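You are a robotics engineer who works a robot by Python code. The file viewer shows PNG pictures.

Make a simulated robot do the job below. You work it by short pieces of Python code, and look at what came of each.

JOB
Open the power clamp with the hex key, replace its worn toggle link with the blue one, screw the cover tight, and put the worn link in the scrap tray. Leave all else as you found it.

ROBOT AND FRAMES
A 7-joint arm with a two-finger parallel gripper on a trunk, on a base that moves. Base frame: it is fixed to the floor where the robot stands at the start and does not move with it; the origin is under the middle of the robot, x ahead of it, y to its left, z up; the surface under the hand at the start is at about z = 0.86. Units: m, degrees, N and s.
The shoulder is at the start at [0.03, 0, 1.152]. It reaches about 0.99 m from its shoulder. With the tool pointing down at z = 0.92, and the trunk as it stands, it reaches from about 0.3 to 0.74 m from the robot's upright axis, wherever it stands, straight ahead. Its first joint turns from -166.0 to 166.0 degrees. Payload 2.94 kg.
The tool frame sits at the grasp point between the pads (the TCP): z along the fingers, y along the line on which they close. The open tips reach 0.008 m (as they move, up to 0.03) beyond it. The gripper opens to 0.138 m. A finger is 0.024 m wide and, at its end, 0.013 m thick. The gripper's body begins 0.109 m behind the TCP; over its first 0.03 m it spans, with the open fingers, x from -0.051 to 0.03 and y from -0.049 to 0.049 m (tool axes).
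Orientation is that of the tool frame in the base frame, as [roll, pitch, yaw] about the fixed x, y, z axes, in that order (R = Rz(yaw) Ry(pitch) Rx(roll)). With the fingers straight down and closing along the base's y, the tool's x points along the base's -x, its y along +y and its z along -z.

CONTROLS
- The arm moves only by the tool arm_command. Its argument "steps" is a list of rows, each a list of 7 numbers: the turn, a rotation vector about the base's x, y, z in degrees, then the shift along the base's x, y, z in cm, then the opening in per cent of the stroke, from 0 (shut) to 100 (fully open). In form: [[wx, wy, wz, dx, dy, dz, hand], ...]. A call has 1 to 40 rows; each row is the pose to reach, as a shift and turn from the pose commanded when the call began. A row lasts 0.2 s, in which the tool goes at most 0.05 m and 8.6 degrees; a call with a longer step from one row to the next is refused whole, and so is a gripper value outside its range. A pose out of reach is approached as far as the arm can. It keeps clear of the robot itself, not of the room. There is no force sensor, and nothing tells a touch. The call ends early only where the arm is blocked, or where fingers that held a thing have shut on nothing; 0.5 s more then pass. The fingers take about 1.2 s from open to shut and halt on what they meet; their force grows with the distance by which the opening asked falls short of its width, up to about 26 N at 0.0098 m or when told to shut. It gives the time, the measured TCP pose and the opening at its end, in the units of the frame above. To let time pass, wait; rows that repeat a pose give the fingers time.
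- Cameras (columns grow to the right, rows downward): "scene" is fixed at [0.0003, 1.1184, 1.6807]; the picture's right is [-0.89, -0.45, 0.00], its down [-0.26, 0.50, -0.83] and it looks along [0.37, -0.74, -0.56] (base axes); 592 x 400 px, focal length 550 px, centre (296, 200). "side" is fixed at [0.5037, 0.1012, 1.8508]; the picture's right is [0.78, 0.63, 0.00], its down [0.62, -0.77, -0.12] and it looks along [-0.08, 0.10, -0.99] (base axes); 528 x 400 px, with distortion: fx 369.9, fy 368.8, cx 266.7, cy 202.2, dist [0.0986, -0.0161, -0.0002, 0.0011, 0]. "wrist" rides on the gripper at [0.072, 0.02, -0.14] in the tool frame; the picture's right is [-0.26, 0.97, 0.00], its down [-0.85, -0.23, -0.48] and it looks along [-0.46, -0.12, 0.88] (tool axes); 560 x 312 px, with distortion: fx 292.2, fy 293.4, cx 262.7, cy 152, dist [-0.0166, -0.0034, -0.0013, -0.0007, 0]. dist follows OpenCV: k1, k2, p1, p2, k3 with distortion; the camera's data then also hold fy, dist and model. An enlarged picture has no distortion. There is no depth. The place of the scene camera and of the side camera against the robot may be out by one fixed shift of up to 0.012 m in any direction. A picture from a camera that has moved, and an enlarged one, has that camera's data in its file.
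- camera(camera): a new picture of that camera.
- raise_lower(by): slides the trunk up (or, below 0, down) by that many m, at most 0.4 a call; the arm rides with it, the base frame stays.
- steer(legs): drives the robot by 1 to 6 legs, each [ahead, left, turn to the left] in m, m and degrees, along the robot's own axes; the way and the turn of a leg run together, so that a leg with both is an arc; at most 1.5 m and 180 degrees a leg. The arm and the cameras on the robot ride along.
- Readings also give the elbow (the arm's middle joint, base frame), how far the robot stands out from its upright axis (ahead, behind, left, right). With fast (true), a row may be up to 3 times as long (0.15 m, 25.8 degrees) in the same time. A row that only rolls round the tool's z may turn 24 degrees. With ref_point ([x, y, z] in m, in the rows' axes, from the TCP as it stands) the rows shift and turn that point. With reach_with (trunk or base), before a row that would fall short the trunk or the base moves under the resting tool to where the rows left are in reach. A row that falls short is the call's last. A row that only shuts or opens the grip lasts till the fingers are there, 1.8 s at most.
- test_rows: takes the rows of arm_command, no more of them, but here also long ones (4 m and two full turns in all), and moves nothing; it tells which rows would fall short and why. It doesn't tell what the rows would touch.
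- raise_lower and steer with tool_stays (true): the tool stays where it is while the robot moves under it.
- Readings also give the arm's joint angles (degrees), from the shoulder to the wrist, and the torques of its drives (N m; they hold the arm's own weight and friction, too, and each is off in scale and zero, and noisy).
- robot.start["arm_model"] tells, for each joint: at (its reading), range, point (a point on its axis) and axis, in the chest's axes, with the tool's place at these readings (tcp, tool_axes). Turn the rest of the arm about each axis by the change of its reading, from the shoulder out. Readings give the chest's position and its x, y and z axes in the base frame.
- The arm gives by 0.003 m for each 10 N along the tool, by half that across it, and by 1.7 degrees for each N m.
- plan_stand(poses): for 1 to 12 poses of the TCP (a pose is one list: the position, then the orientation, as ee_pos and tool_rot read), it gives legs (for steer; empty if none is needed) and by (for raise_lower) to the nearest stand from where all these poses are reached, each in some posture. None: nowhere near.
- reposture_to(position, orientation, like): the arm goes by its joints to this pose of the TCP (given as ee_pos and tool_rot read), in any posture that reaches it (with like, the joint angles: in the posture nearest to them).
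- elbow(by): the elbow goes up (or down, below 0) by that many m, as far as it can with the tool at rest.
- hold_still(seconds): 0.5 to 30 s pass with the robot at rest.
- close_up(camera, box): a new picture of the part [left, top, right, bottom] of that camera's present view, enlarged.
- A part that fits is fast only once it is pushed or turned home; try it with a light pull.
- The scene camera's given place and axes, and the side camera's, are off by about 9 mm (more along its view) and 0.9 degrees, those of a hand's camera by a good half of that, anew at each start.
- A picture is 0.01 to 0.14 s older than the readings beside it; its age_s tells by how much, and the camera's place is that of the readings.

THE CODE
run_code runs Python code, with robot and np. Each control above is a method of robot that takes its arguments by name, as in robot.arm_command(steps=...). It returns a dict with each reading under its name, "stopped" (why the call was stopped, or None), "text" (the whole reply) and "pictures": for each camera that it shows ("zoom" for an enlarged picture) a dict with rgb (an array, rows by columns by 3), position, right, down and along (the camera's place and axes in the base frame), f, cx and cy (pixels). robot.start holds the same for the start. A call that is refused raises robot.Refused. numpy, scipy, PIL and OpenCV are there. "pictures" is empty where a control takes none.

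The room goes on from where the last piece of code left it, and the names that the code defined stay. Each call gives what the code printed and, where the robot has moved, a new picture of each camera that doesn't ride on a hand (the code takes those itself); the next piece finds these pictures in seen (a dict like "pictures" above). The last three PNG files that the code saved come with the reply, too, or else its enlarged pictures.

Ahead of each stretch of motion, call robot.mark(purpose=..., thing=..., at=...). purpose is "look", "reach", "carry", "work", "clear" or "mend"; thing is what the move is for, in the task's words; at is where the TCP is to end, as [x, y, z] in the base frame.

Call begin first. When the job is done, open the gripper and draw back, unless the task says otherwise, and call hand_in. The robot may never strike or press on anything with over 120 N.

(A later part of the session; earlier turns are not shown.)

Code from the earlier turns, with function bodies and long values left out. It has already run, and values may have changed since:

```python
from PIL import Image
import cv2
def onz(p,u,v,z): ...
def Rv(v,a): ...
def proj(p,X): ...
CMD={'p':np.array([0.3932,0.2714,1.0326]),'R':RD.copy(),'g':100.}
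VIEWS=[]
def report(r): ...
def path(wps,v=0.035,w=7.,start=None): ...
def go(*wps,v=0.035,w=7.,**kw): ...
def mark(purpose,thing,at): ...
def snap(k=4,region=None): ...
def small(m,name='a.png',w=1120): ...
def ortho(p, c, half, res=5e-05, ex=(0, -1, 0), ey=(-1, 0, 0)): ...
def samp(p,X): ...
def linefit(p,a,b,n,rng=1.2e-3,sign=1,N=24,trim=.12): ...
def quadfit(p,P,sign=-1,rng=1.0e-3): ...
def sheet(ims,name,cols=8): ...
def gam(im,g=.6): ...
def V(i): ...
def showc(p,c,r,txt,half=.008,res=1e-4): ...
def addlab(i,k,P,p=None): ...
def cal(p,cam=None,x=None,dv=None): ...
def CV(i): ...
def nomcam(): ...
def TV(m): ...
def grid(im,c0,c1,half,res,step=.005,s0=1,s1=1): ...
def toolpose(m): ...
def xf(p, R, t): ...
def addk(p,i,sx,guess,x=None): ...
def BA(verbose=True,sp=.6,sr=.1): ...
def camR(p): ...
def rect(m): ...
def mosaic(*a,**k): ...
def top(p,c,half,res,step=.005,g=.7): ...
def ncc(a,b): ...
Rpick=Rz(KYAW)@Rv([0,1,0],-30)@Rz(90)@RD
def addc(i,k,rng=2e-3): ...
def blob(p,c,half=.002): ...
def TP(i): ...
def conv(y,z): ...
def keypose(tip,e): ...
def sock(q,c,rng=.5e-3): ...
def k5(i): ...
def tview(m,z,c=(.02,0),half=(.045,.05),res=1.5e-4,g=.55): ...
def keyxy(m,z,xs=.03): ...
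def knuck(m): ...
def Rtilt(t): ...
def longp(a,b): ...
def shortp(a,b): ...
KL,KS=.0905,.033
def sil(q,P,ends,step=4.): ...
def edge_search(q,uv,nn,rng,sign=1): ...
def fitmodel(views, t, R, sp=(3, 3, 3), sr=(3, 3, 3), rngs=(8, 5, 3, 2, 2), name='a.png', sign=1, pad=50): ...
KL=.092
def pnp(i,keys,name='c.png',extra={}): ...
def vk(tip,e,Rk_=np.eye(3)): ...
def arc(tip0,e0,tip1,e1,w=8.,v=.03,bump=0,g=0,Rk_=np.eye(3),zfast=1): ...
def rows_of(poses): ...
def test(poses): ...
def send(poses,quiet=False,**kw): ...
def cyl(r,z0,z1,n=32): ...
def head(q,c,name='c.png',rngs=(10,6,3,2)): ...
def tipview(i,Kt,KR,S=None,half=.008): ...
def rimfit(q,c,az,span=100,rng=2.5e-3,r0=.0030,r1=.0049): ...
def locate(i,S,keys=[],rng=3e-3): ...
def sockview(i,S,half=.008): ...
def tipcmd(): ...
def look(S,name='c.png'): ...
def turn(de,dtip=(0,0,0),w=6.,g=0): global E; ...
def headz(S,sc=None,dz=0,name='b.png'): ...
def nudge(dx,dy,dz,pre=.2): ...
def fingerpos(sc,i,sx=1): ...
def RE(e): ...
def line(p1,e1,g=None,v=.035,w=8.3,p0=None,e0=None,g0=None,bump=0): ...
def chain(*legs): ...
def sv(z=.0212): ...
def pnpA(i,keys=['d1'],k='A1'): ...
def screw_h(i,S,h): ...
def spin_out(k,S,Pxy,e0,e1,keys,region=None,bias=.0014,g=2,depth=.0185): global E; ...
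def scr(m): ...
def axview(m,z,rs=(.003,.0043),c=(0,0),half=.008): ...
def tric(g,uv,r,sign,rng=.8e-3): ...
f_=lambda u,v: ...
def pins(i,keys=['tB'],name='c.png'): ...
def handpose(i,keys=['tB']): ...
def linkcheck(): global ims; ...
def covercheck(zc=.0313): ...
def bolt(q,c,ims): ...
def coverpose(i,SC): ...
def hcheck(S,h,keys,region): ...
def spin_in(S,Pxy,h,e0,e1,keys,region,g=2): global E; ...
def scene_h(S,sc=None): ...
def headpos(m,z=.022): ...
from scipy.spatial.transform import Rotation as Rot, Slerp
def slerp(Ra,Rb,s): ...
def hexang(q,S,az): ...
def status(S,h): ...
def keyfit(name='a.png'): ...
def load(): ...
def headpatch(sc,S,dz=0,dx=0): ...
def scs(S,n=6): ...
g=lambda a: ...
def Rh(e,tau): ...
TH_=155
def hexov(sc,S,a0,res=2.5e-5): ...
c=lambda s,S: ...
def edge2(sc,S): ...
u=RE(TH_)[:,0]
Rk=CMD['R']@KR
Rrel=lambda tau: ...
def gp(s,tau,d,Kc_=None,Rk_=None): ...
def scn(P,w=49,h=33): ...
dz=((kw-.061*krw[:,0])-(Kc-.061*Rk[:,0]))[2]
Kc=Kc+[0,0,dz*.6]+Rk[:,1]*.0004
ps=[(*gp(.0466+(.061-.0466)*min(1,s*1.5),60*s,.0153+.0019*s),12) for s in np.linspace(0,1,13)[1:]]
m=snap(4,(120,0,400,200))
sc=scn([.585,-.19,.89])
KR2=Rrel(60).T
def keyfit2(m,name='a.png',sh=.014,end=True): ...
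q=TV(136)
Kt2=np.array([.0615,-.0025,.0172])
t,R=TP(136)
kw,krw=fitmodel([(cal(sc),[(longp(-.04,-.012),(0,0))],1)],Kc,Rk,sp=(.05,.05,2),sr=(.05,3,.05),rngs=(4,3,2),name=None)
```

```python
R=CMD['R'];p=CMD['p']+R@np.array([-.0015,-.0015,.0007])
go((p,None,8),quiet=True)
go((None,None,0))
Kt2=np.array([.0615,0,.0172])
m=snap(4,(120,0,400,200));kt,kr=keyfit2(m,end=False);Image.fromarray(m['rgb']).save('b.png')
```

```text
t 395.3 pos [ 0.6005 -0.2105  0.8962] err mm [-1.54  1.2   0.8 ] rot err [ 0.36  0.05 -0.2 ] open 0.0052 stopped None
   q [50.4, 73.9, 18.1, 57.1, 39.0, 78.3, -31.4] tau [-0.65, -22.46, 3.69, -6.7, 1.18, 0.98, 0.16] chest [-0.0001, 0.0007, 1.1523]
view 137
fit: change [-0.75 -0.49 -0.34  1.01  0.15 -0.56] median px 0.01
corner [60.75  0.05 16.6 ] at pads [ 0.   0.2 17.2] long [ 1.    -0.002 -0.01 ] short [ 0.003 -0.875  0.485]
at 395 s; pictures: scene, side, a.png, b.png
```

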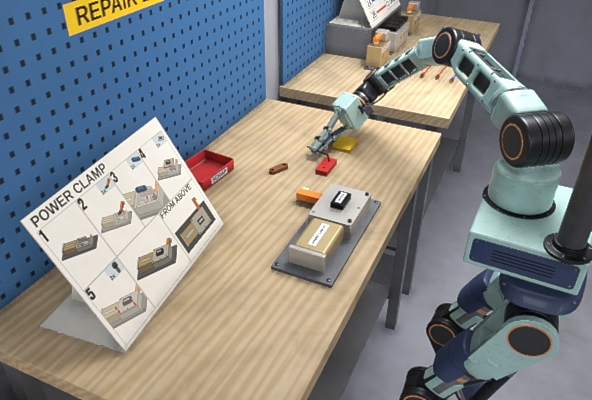

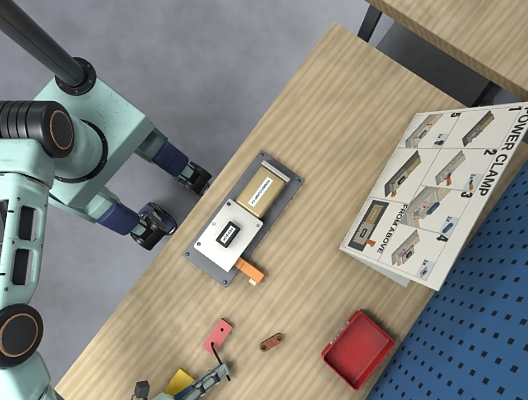

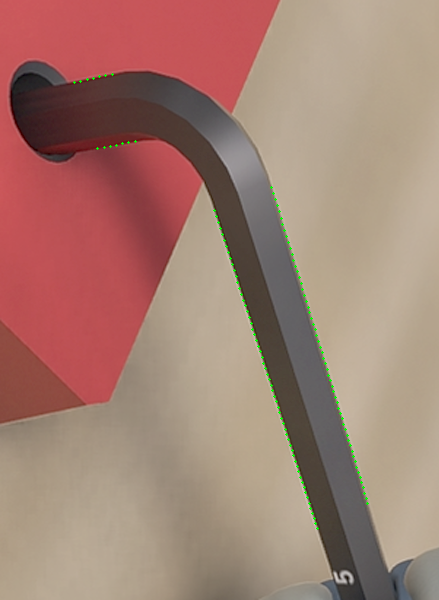

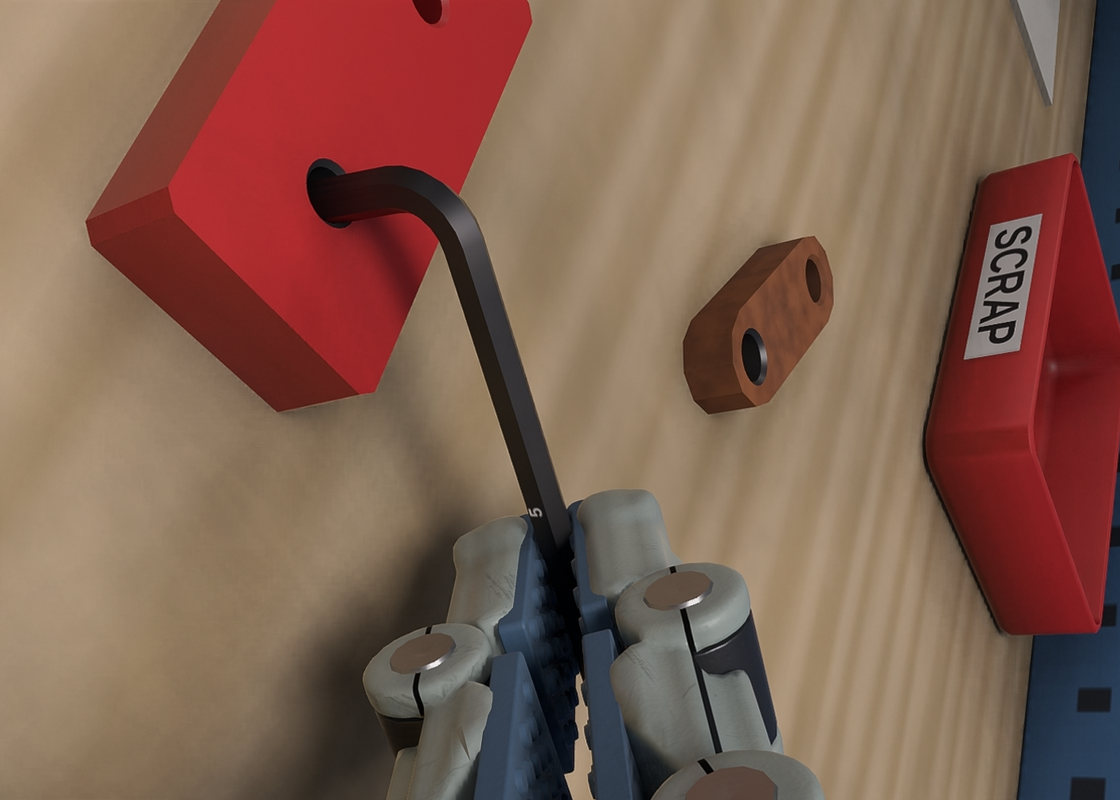

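```python
Kt2,KR2=kt,kr
TIP2=Kt2+KR2@[0,0,KS]
t0=CMD['p']+CMD['R']@TIP2;top_=CMD['p']+CMD['R']@(Kt2+KR2@[0,0,KS-.0155]);print(t0,top_)
ax=top_+u*.0008
Rl=RE(TH_)@KR2.T
robot.mark(purpose='carry',thing='hex key, back to its yellow block',at=[.529,-.249,.893])
go((np.array([ax[0],ax[1],t0[2]+.007])-Rl@TIP2,Rl,0,.004),(np.array([ax[0],ax[1],t0[2]+.021])-Rl@TIP2,Rl,0,.005))
m=snap(4,(120,0,400,200));kt,kr=keyfit2(m,sh=KS,end=False);Image.fromarray(m['rgb']).save('b.png')
```

```text
[ 0.5498 -0.1719  0.8596] [ 0.5512 -0.1723  0.875 ]
t 397.1 pos [ 0.5969 -0.2131  0.9217] err mm [-2.05 -1.85 -0.07] rot err [-0.07 -0.13  0.16] open 0.0052 stopped None
   q [53.0, 69.0, 20.0, 63.9, 40.2, 75.0, -37.1] tau [-0.92, -22.69, 4.43, -6.59, 1.36, 1.17, 0.19] chest [0.0, 0.0007, 1.1523]
view 138
fit: change [ 0.1  -1.67 -1.16 -0.17  0.98 -1.43] median px 0.0
corner [60.83  0.25 14.58] at pads [ 0.    0.23 17.01] long [ 0.999  0.    -0.04 ] short [ 0.02  -0.873  0.487]
at 397 s; pictures: scene, side, a.png, b.png
```

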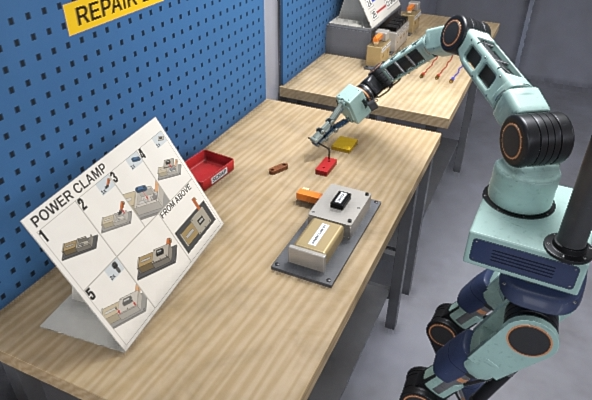

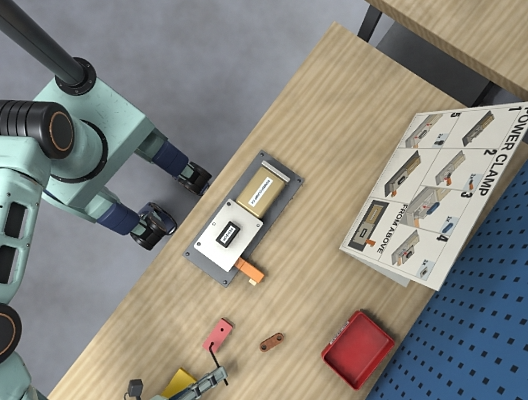

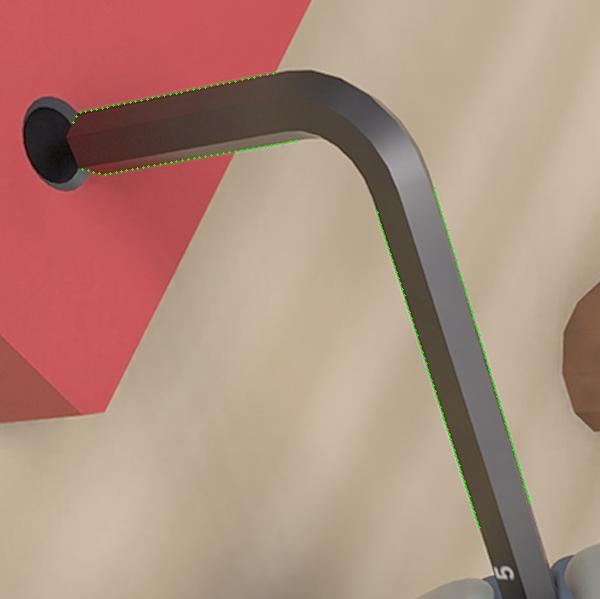

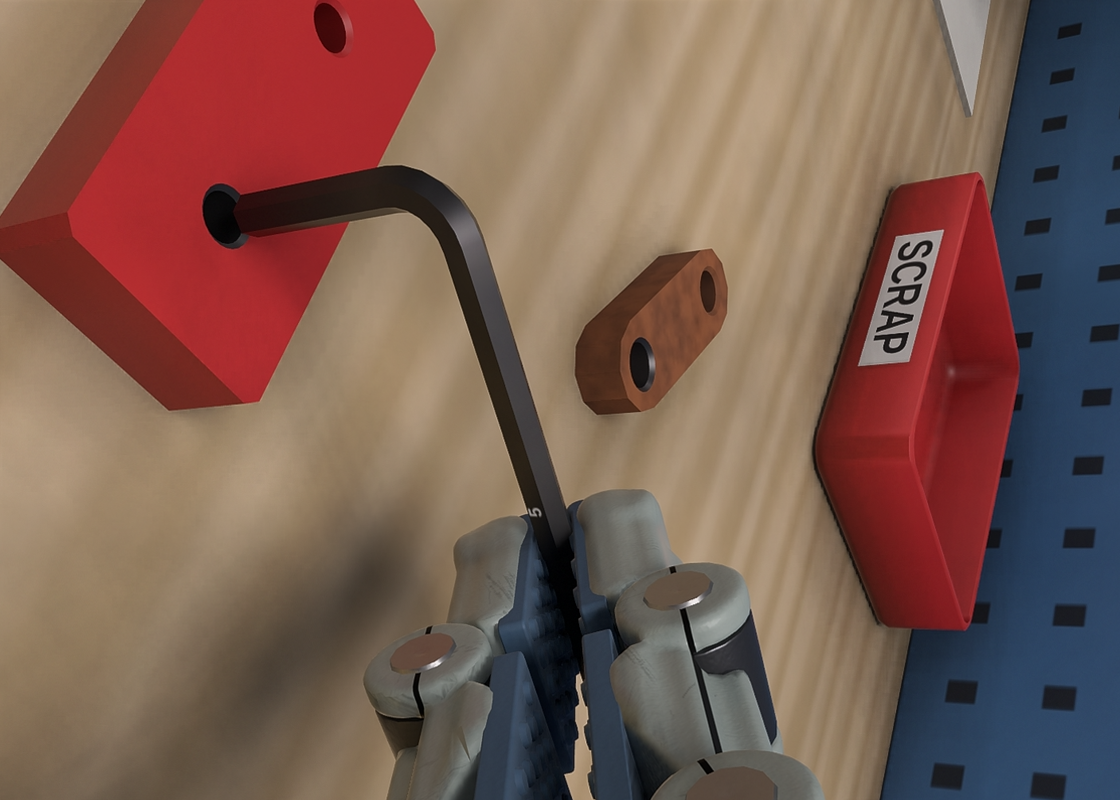

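```python
GV=np.array([0,.0002,.0171]);G0=CMD['p']+CMD['R']@GV;G1=np.array([.5375,-.2485,.898])
dR=Rot.from_matrix(Rh(TH_,60).T@CMD['R']).as_rotvec()
PS=[]
for s in np.linspace(0,1,27)[1:]:
    R=Rh(TH_+(272.3-TH_)*s,60-90*s)@Rot.from_rotvec(dR*(1-s)).as_matrix();G=G0+(G1-G0)*s+[0,0,.008*np.sin(np.pi*s)]
    PS.append((G-R@GV,R,0))
print(np.round([np.r_[p+R@GV,p+R@TIP2] for p,R,g in PS[::3]],3));print(test(PS))
send(PS[:14])
m=snap(4,(120,0,400,200));kt,kr=keyfit2(m,sh=KS,end=False);Image.fromarray(m['rgb']).save('b.png')
if np.linalg.norm(kt-np.array([.0608,.00025,.0146]))<.002:
    send(PS[14:]);E=272.3
    m=snap(4,(120,0,400,200));kt,kr=keyfit2(m,sh=KS,end=False);Image.fromarray(m['rgb']).save('b.png')
    sc=scn([.545,-.28,.89]);Image.fromarray(cv2.resize(sc['rgb'],None,fx=2,fy=2,interpolation=cv2.INTER_CUBIC)).save('c.png')
```

```text
[[ 0.603 -0.2    0.914  0.545 -0.18   0.881]
 [ 0.595 -0.205  0.915  0.534 -0.206  0.883]
 [ 0.587 -0.211  0.915  0.528 -0.232  0.885]
 [ 0.579 -0.217  0.915  0.529 -0.256  0.888]
 [ 0.571 -0.223  0.914  0.534 -0.276  0.891]
 [ 0.564 -0.229  0.912  0.542 -0.292  0.893]
 [ 0.556 -0.235  0.908  0.553 -0.303  0.895]
 [ 0.548 -0.241  0.904  0.562 -0.308  0.897]
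 [ 0.54  -0.247  0.9    0.571 -0.309  0.899]]
every row is in reach
True
t 400.4 pos [ 0.571  -0.2299  0.9293] err mm [-0.12 -1.86 -0.55] rot err [-0.04 -0.11  0.06] open 0.0052 stopped None
   q [29.4, 54.6, 7.5, 64.4, -0.4, 71.7, -62.5] tau [-1.09, -22.24, 0.74, -8.38, 0.11, 0.53, 0.17] chest [0.0001, 0.0006, 1.1523]
view 139
fit: change [ 0.06 -1.6  -1.08 -0.2   0.97 -1.45] median px 0.01
corner [60.79  0.21 14.68] at pads [ 0.    0.21 17.13] long [ 0.999  0.    -0.04 ] short [ 0.02  -0.873  0.487]
t 403.3 pos [ 0.5286 -0.2489  0.9126] err mm [-0.53 -0.06 -0.31] rot err [-0.09 -0.2   0.  ] open 0.0052 stopped None
   q [63.4, 39.9, 34.9, 114.5, -14.5, 7.9, -118.0] tau [-0.77, -16.05, 4.1, -6.41, 0.13, -0.74, 0.18] chest [0.0001, 0.0009, 1.1518]
view 140
fit: change [ 0.01 -1.48 -1.01 -0.43  0.95 -1.4 ] median px 0.01
corner [60.75  0.21 14.82] at pads [ 0.    0.21 17.21] long [ 0.999  0.    -0.039] short [ 0.019 -0.871  0.491]
at 403 s; pictures: scene, side, a.png, b.png, c.png
```

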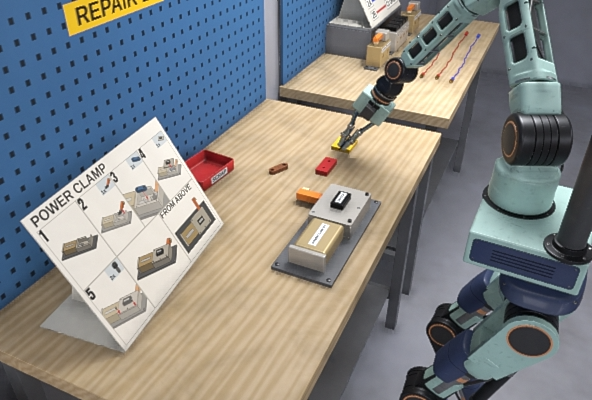

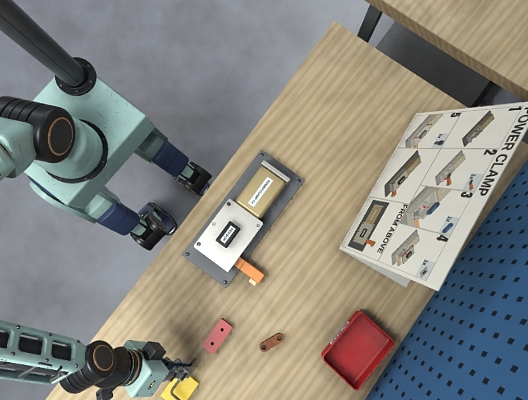

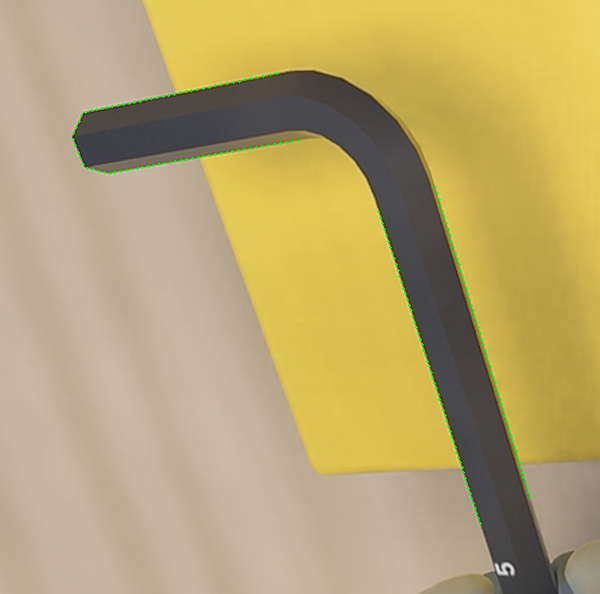

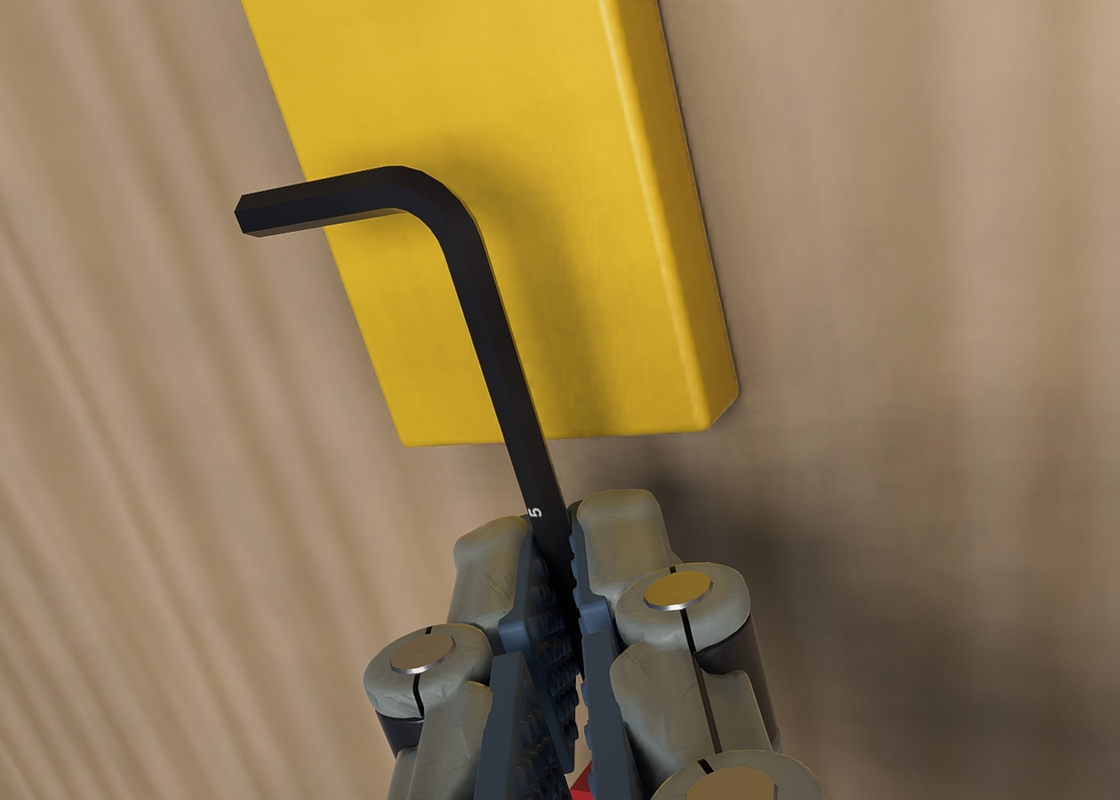

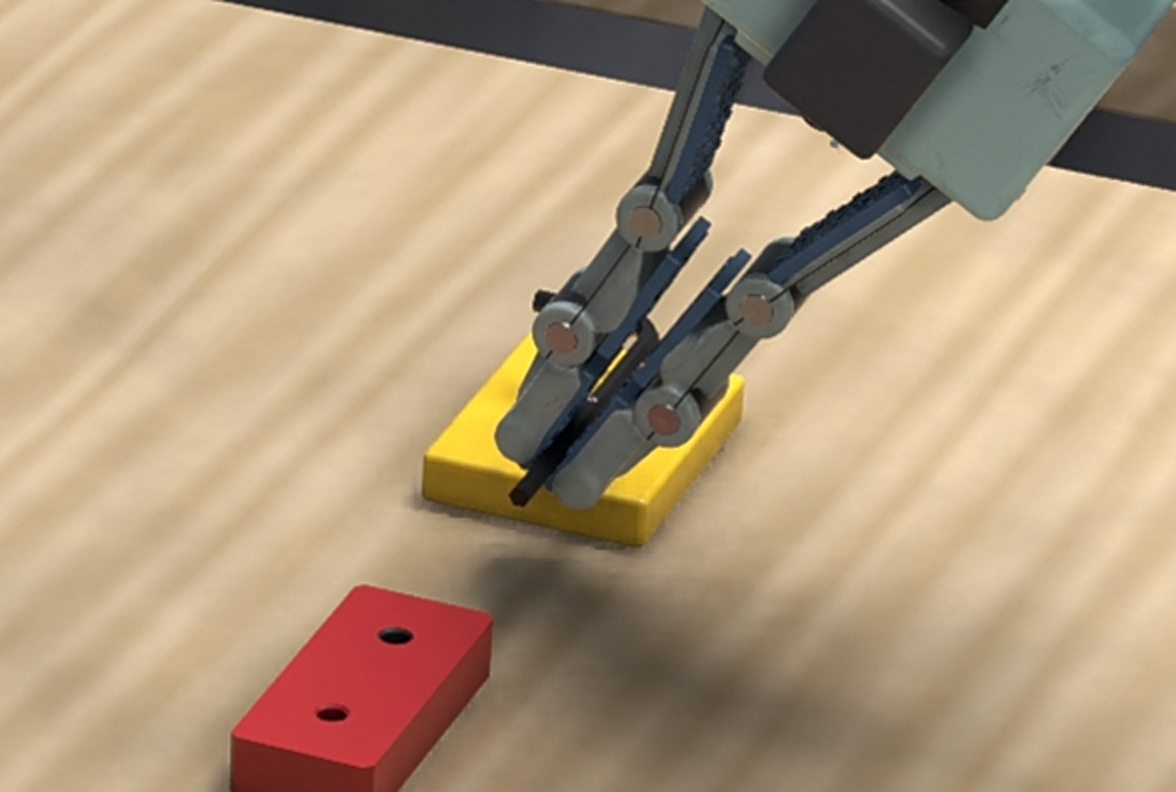

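```python
t,R=CMD['p'],CMD['R']
u_,v_=proj(cal(robot.start['pictures']['side'],'side'),np.array([.55,-.28,.89]));print(u_,v_)
sd=mosaic('side',6,(int(u_-44),333,int(u_+44),400))
qw=dict(TV(140));qw['position']=t+R@qw['position']
for k_ in('right','down','along'): qw[k_]=R@np.array(qw[k_])
kw,krw=fitmodel([(qw,[(longp(-.04,-.009),(0,0)),(shortp(.009,KS),(0,1))],1)],t+R@kt,R@kr,sp=(2,2,2),sr=(2,2,2),rngs=(3,2),name=None)
print(kw,np.round(krw,3))
ims=[]
for cam_ in (sc,sd):
    qq=cal(cam_);k=3;im=gam(cv2.resize(qq['rgb'],None,fx=k,fy=k,interpolation=cv2.INTER_CUBIC),.7).copy()
    for P in [[-KL,0,0],[-.008,0,0],[0,0,KS],[0,0,.008]]:
        a,b=proj(qq,kw+krw@np.array(P));cv2.circle(im,(int((a+.5)*k),int((b+.5)*k)),3,(0,255,0),-1)
    a,b=proj(qq,kw+krw@np.array([-.04,0,.01]));a=int(a*k);b=int(b*k);ims.append(im[max(0,b-400):b+400,a-400:a+400])
sheet(ims,'a.png')
for uv in [(408,447),(708,430)]: print('block corner',np.round(onz(qw,*uv,.8752),4))
print('finger edge',np.round(t+R@[.012,0,.022],4))
Image.fromarray(small(VIEWS[4]['rgb']) if False else cv2.resize(VIEWS[4]['rgb'],None,fx=.6,fy=.6)).save('b.png')
```

```text
184.49450837304784 379.2427766155871
fit: change [ 0.01 -0.1  -0.08 -0.04  0.   -0.  ] median px 0.01
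[ 0.5387 -0.3093  0.9001] [[ 0.02   0.01   1.   ]
 [-0.999 -0.034  0.021]
 [ 0.034 -0.999  0.01 ]]
block corner [ 0.5804 -0.2623  0.8752]
block corner [ 0.5228 -0.2647  0.8752]
finger edge [ 0.5406 -0.2604  0.8939]
at 403 s; pictures: a.png, b.png
```

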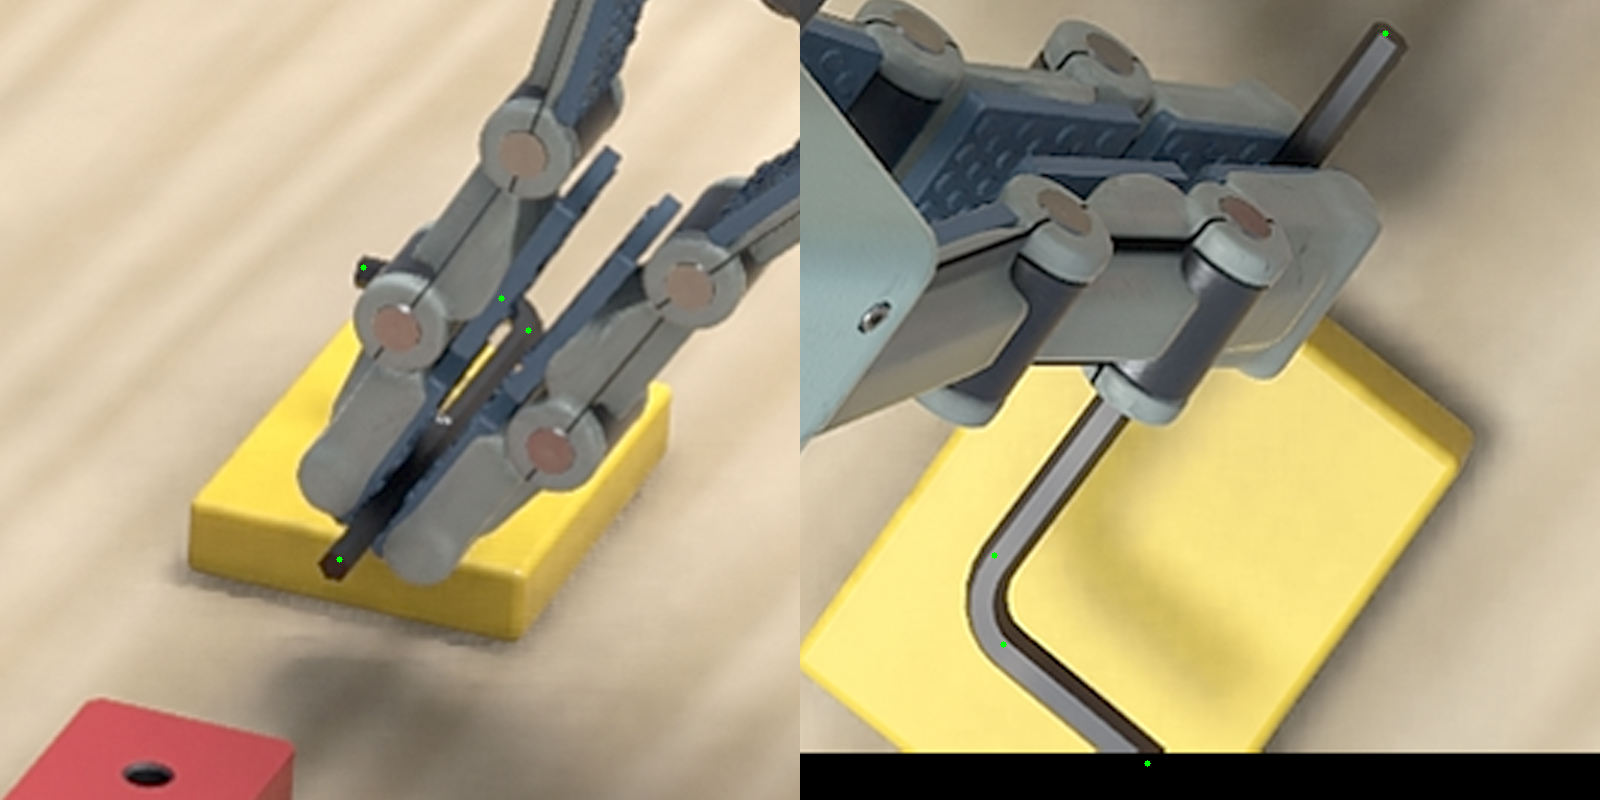

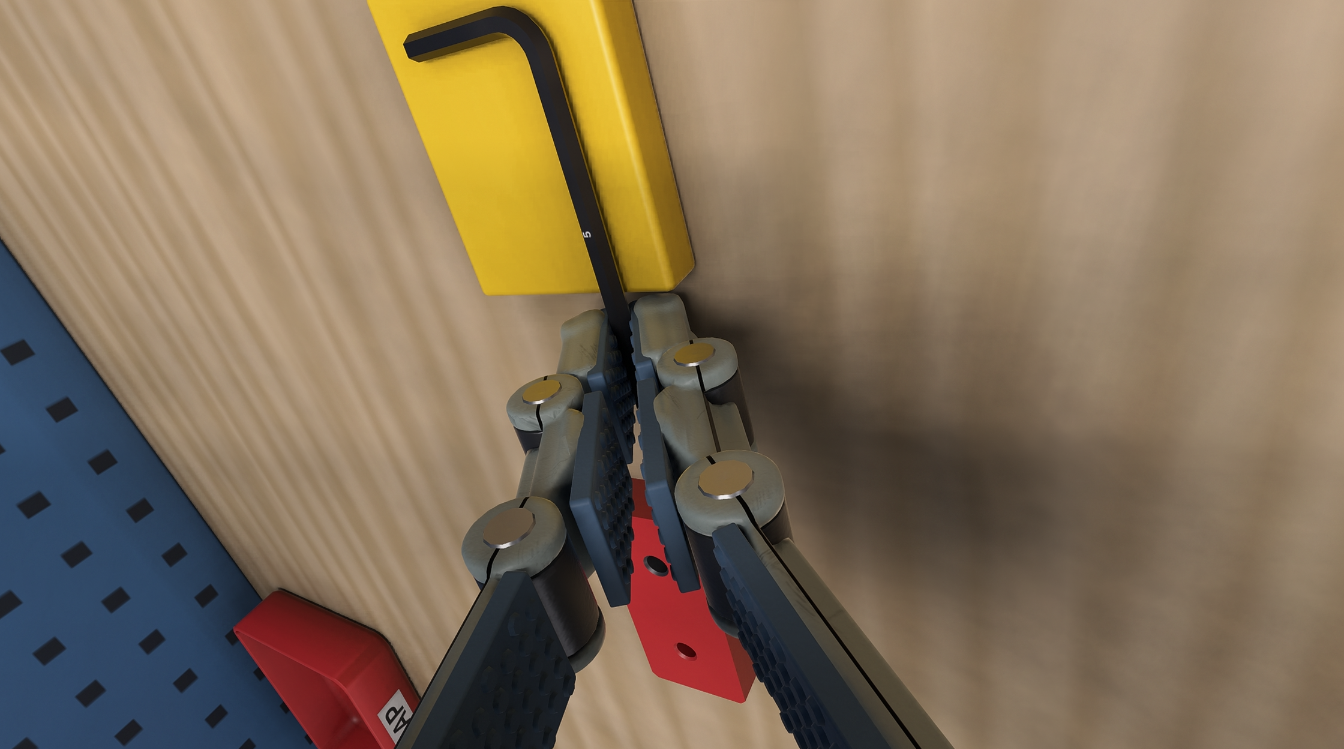

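```python
Rp=Rpick@Rv([0,1,0],-2.1);print(np.round(Rp@kr,3))
G=np.array([.5365,-.2490,.8780])
go((G+[0,0,.005]-Rp@GV,Rp,0,.008),(G-Rp@GV,Rp,0,.0025))
m=snap(4,(120,0,400,200));kt_,kr_=keyfit2(m,sh=KS,end=False,name=None);Image.fromarray(m['rgb']).save('b.png')
sc=scn([.545,-.28,.88]);Image.fromarray(cv2.resize(sc['rgb'],None,fx=2,fy=2,interpolation=cv2.INTER_CUBIC)).save('c.png')
```

```text
[[ 0.039  0.01   0.999]
 [-0.999 -0.002  0.039]
 [ 0.002 -1.     0.01 ]]
t 404.3 pos [ 0.5269 -0.2504  0.8937] err mm [-1.26 -0.44  0.8 ] rot err [ 0.19 -0.07 -0.15] open 0.0052 stopped None
   q [65.6, 44.0, 36.5, 113.0, -15.6, 8.4, -119.9] tau [-1.39, -14.83, 4.2, -5.53, -0.05, -0.75, 0.18] chest [-0.0001, 0.0007, 1.1518]
view 141
fit: change [-0.46  2.67  2.23  1.47  0.97 -1.45] median px 0.18
corner [60.33 -0.6  20.02] at pads [ 0.   -0.63 22.44] long [ 0.999  0.    -0.04 ] short [ 0.019 -0.887  0.462]
at 404 s; pictures: scene, side, b.png, c.png
```

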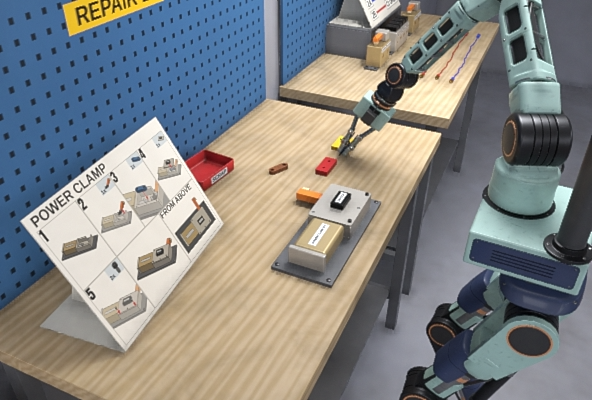

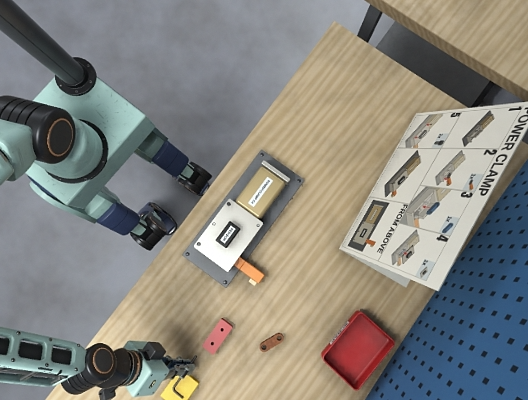

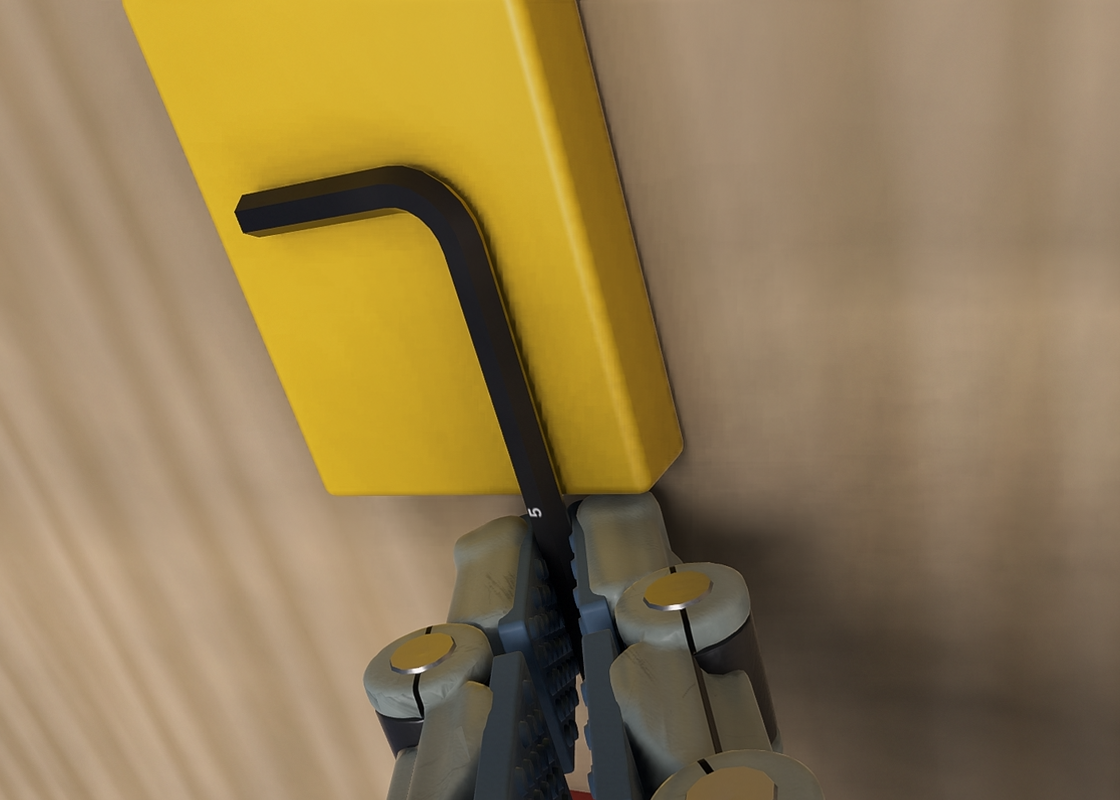

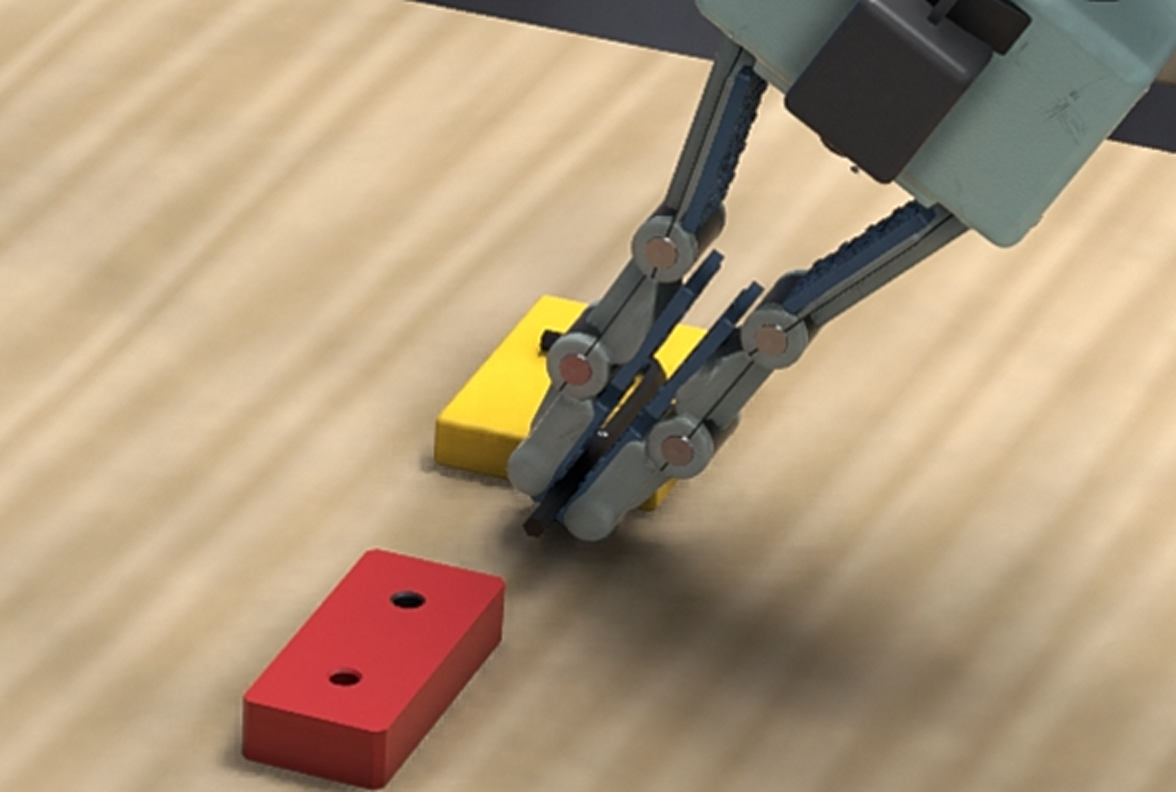

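```python
robot.mark(purpose='clear',thing='hex key',at=[float(x) for x in CMD['p']-CMD['R'][:,2]*.03])
go((None,None,10))
m=snap(4,(120,0,400,200));Image.fromarray(m['rgb']).save('b.png')
sd=mosaic('side',6,(240,295,410,400));SDT=sd
a=grid(gam(ortho(cal(sd),[.665,-.078,.8731],.045,1e-4,(1,0,0),(0,-1,0)),.8),.665,-.078,(.045,.045),1e-4,.01,1,-1)
b=grid(gam(ortho(cal(sd),[.835,.045,.893],.09,2e-4,(1,0,0),(0,-1,0)),.8),.835,.045,(.09,.09),2e-4,.02,1,-1)
Image.fromarray(np.hstack([a,b])).save('a.png')
sct=scn([.835,.045,.88]);Image.fromarray(cv2.resize(sct['rgb'],None,fx=2,fy=2,interpolation=cv2.INTER_CUBIC)).save('c.png')
```

```text
t 405.0 pos [ 0.5269 -0.2504  0.8932] err mm [-1.26 -0.44  0.3 ] rot err [ 0.19 -0.07 -0.15] open 0.0136 stopped None
   q [65.5, 44.0, 36.4, 113.0, -15.7, 8.2, -119.9] tau [-0.51, -16.14, 4.79, -4.9, 0.07, -0.49, 0.18] chest [0.0, 0.0007, 1.1518]
view 142
at 405 s; pictures: scene, side, b.png, a.png, c.png
```

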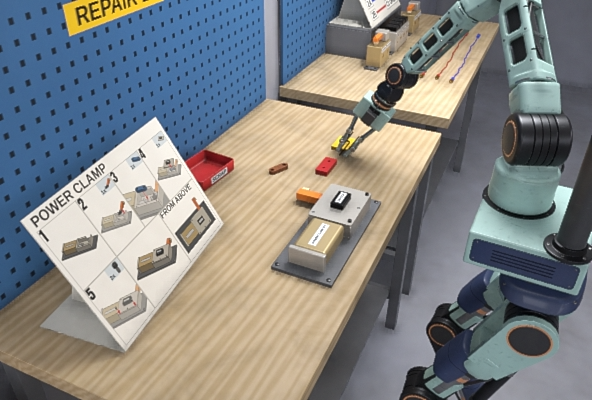

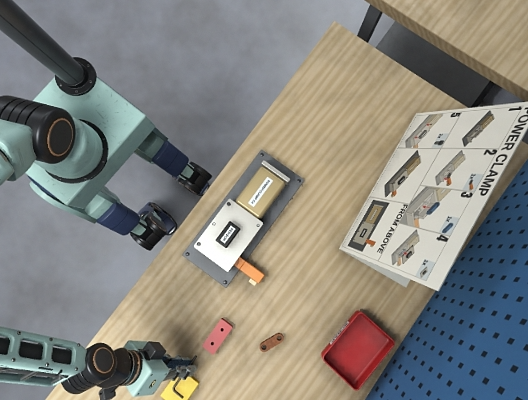

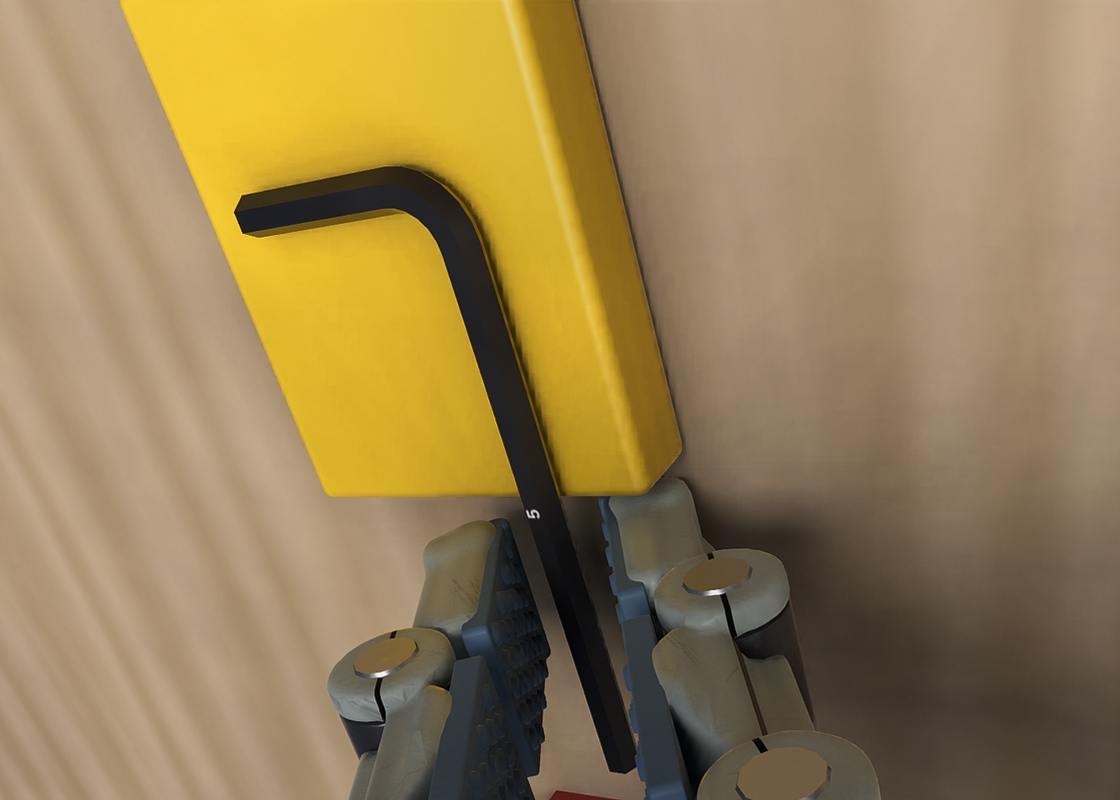

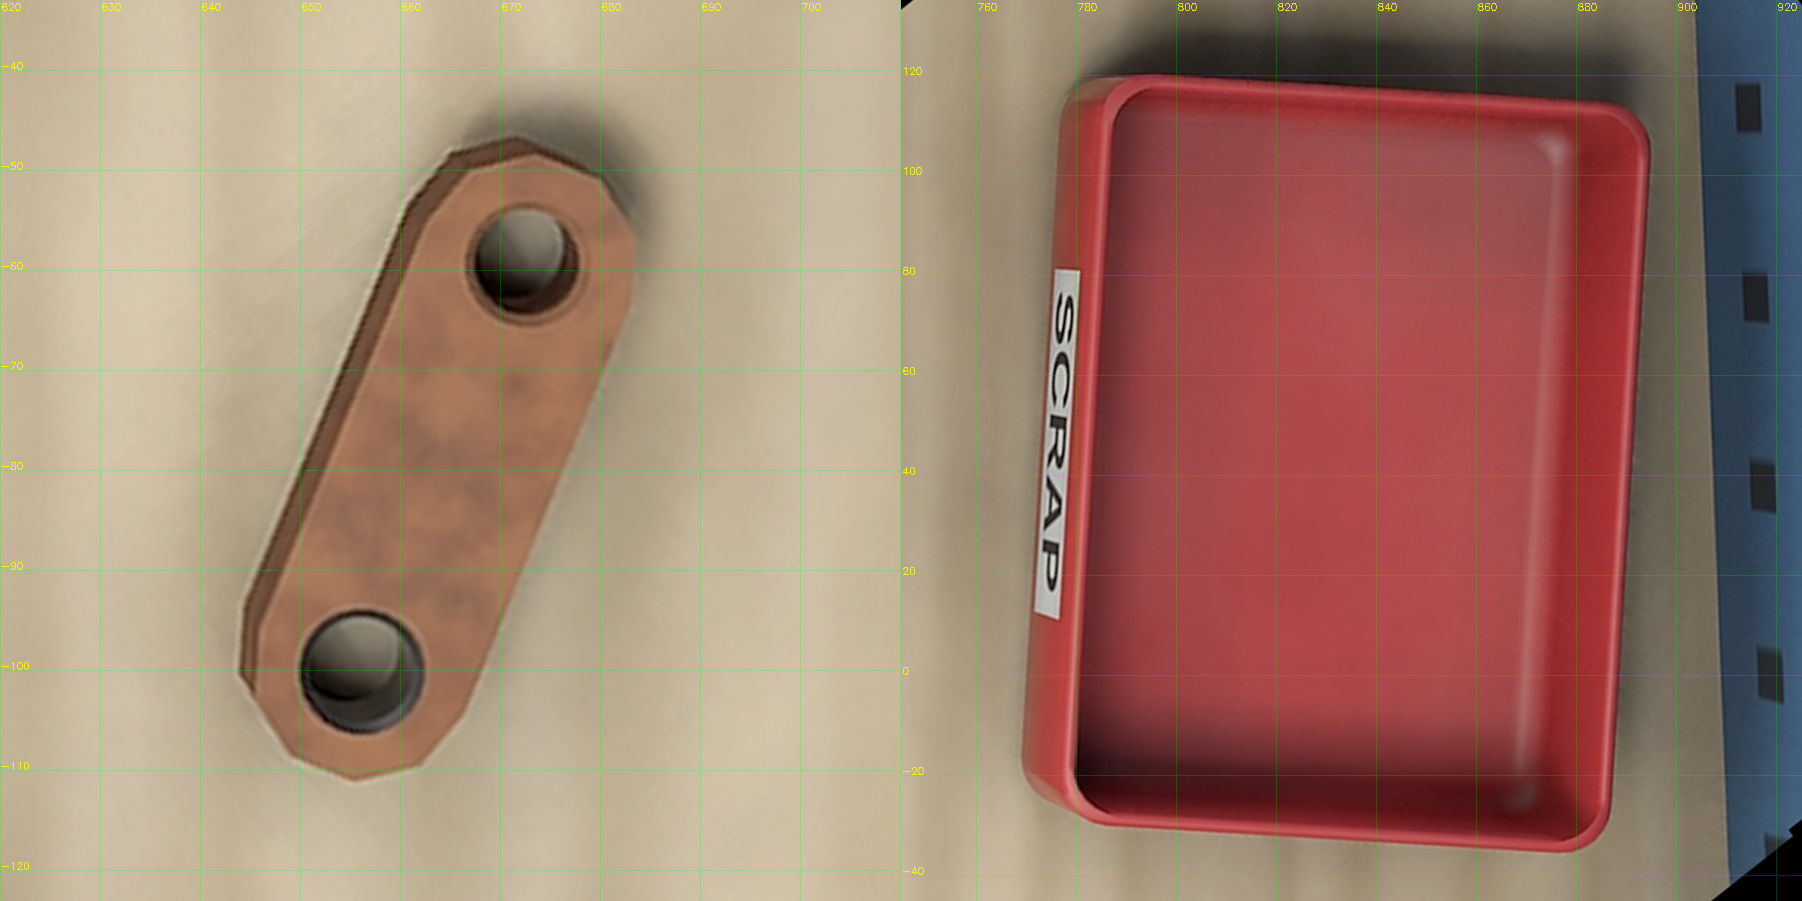

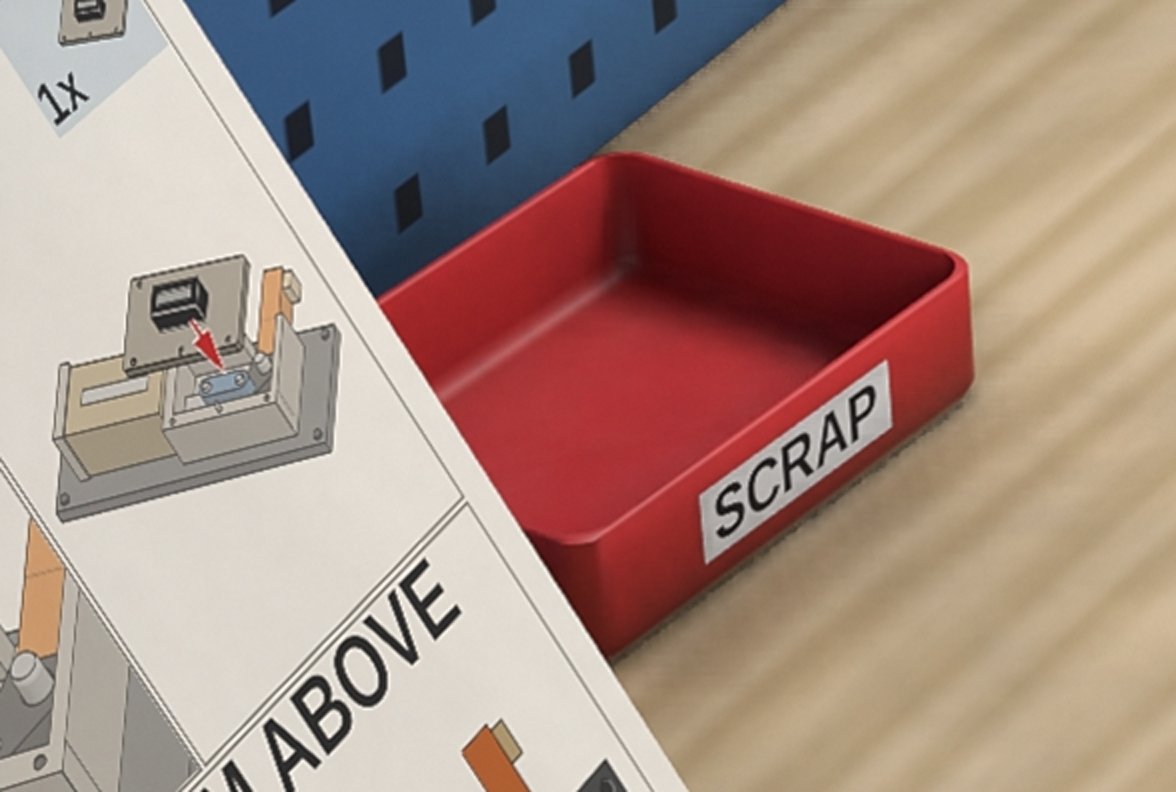

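```python
LW=np.array([.6646,-.0793,.8612])
def Rl_(e,a): return RE(e)@Rv([0,1,0],-a)
print(Rl_(180,20)[:,2])
def lp(P,e,a,clear=.002):
    R=Rl_(e,a);tip=np.array(P)+[0,0,clear+.012*np.sin(np.radians(a))];tip=tip+R[:,2]*[1,1,0]*.006;return tip-R[:,2]*.027,R
pu=CMD['p']-CMD['R'][:,2]*.04
for a in (15,18,21):
  for e in (180,195,210):
    T=np.array([.828,.04,.864])
    ps=[(pu,CMD['R'],20),(*lp(LW+[0,0,.04],248,a),28),(*lp(LW,248,a),28),(*lp(LW+[0,0,.055],248,a),11),(*lp(T+[0,0,.05],e,a),11),(*lp(T,e,a),11)]
    r=robot.test_rows(steps=rows_of(ps));print(a,e,r['text'][:160].replace('\n',' '))
```

```text
[ 0.342  -0.     -0.9397]
15 180 would fall short: row 5, 6 (row 5: the arm is stretched; short by 0.014 m and 4.0 degrees; no clear posture reaches the last pose from here; it does with the ba
15 195 would fall short: row 5, 6 (row 5: the arm is stretched; short by 0.015 m and 4.0 degrees; no clear posture reaches the last pose from here; it does with the ba
15 210 would fall short: row 5, 6 (row 5: the arm is stretched; short by 0.031 m and 6.0 degrees; no clear posture reaches the last pose from here; it does with the ba
18 180 every row is in reach
18 195 every row is in reach
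18 210 would fall short: row 5, 6 (row 5: the arm is stretched; short by 0.011 m and 2.0 degrees; no clear posture reaches the last pose from here; it does with the ba
21 180 every row is in reach
21 195 every row is in reach
21 210 every row is in reach
at 405 s; pictures: scene, side
```

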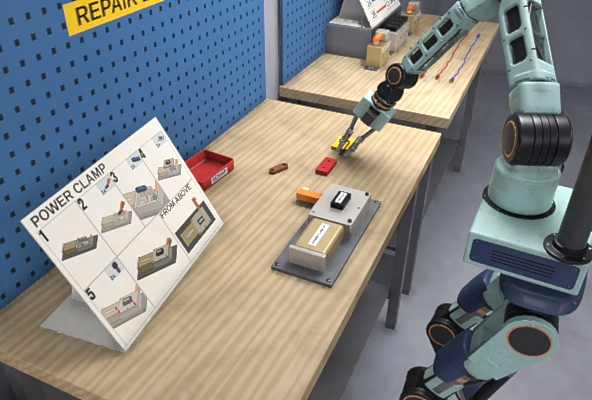

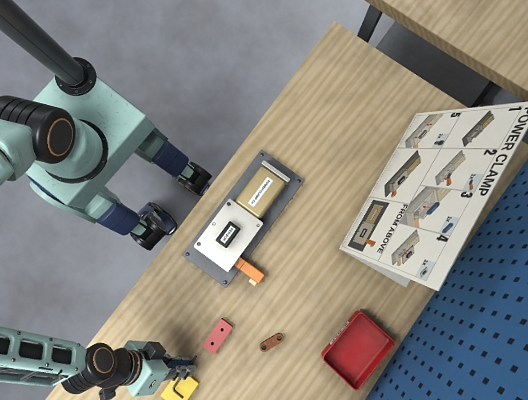

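```python
Pk,RL=lp(LW,248,20)
robot.mark(purpose='reach',thing='worn toggle link',at=[float(x) for x in Pk])
z=CMD['R'][:,2];p0=CMD['p'].copy()
ps=path([(p0-z*.016+[0,.001,0],None,10,.008),(p0-z*.028+[.004,.008,.016],None,14),(Pk+[-.004,-.008,.04],RL,27),(Pk+[0,0,.014],RL,27,.015)],v=.032,w=6.5)
print(len(ps),test(ps));send(ps);E=248
m=snap(4,(120,0,400,220));Image.fromarray(m['rgb']).save('b.png');i=len(VIEWS)-1
qw=dict(TV(i));t,R=CMD['p'],CMD['R'];qw['position']=t+R@qw['position']
for k_ in('right','down','along'): qw[k_]=R@np.array(qw[k_])
Image.fromarray(grid(gam(ortho(qw,[.665,-.078,.8731],.045,1e-4,(1,0,0),(0,-1,0)),.8),.665,-.078,(.045,.045),1e-4,.01,1,-1)).save('a.png')
sc=scn([.545,-.28,.88]);Image.fromarray(cv2.resize(sc['rgb'],None,fx=1.5,fy=1.5,interpolation=cv2.INTER_CUBIC)).save('c.png')
```

```text
every row is in reach
12 True
t 408.0 pos [ 0.6603 -0.0859  0.9074] err mm [-1.61  0.06  0.72] rot err [-0.13 -0.05 -0.13] open 0.038 stopped None
   q [31.5, 57.5, 27.7, 70.2, -4.0, 53.4, -81.7] tau [-0.47, -22.61, 4.6, -7.07, 0.51, -0.14, 0.16] chest [0.0, 0.0008, 1.1518]
view 143
at 408 s; pictures: scene, side, b.png, a.png, c.png
```

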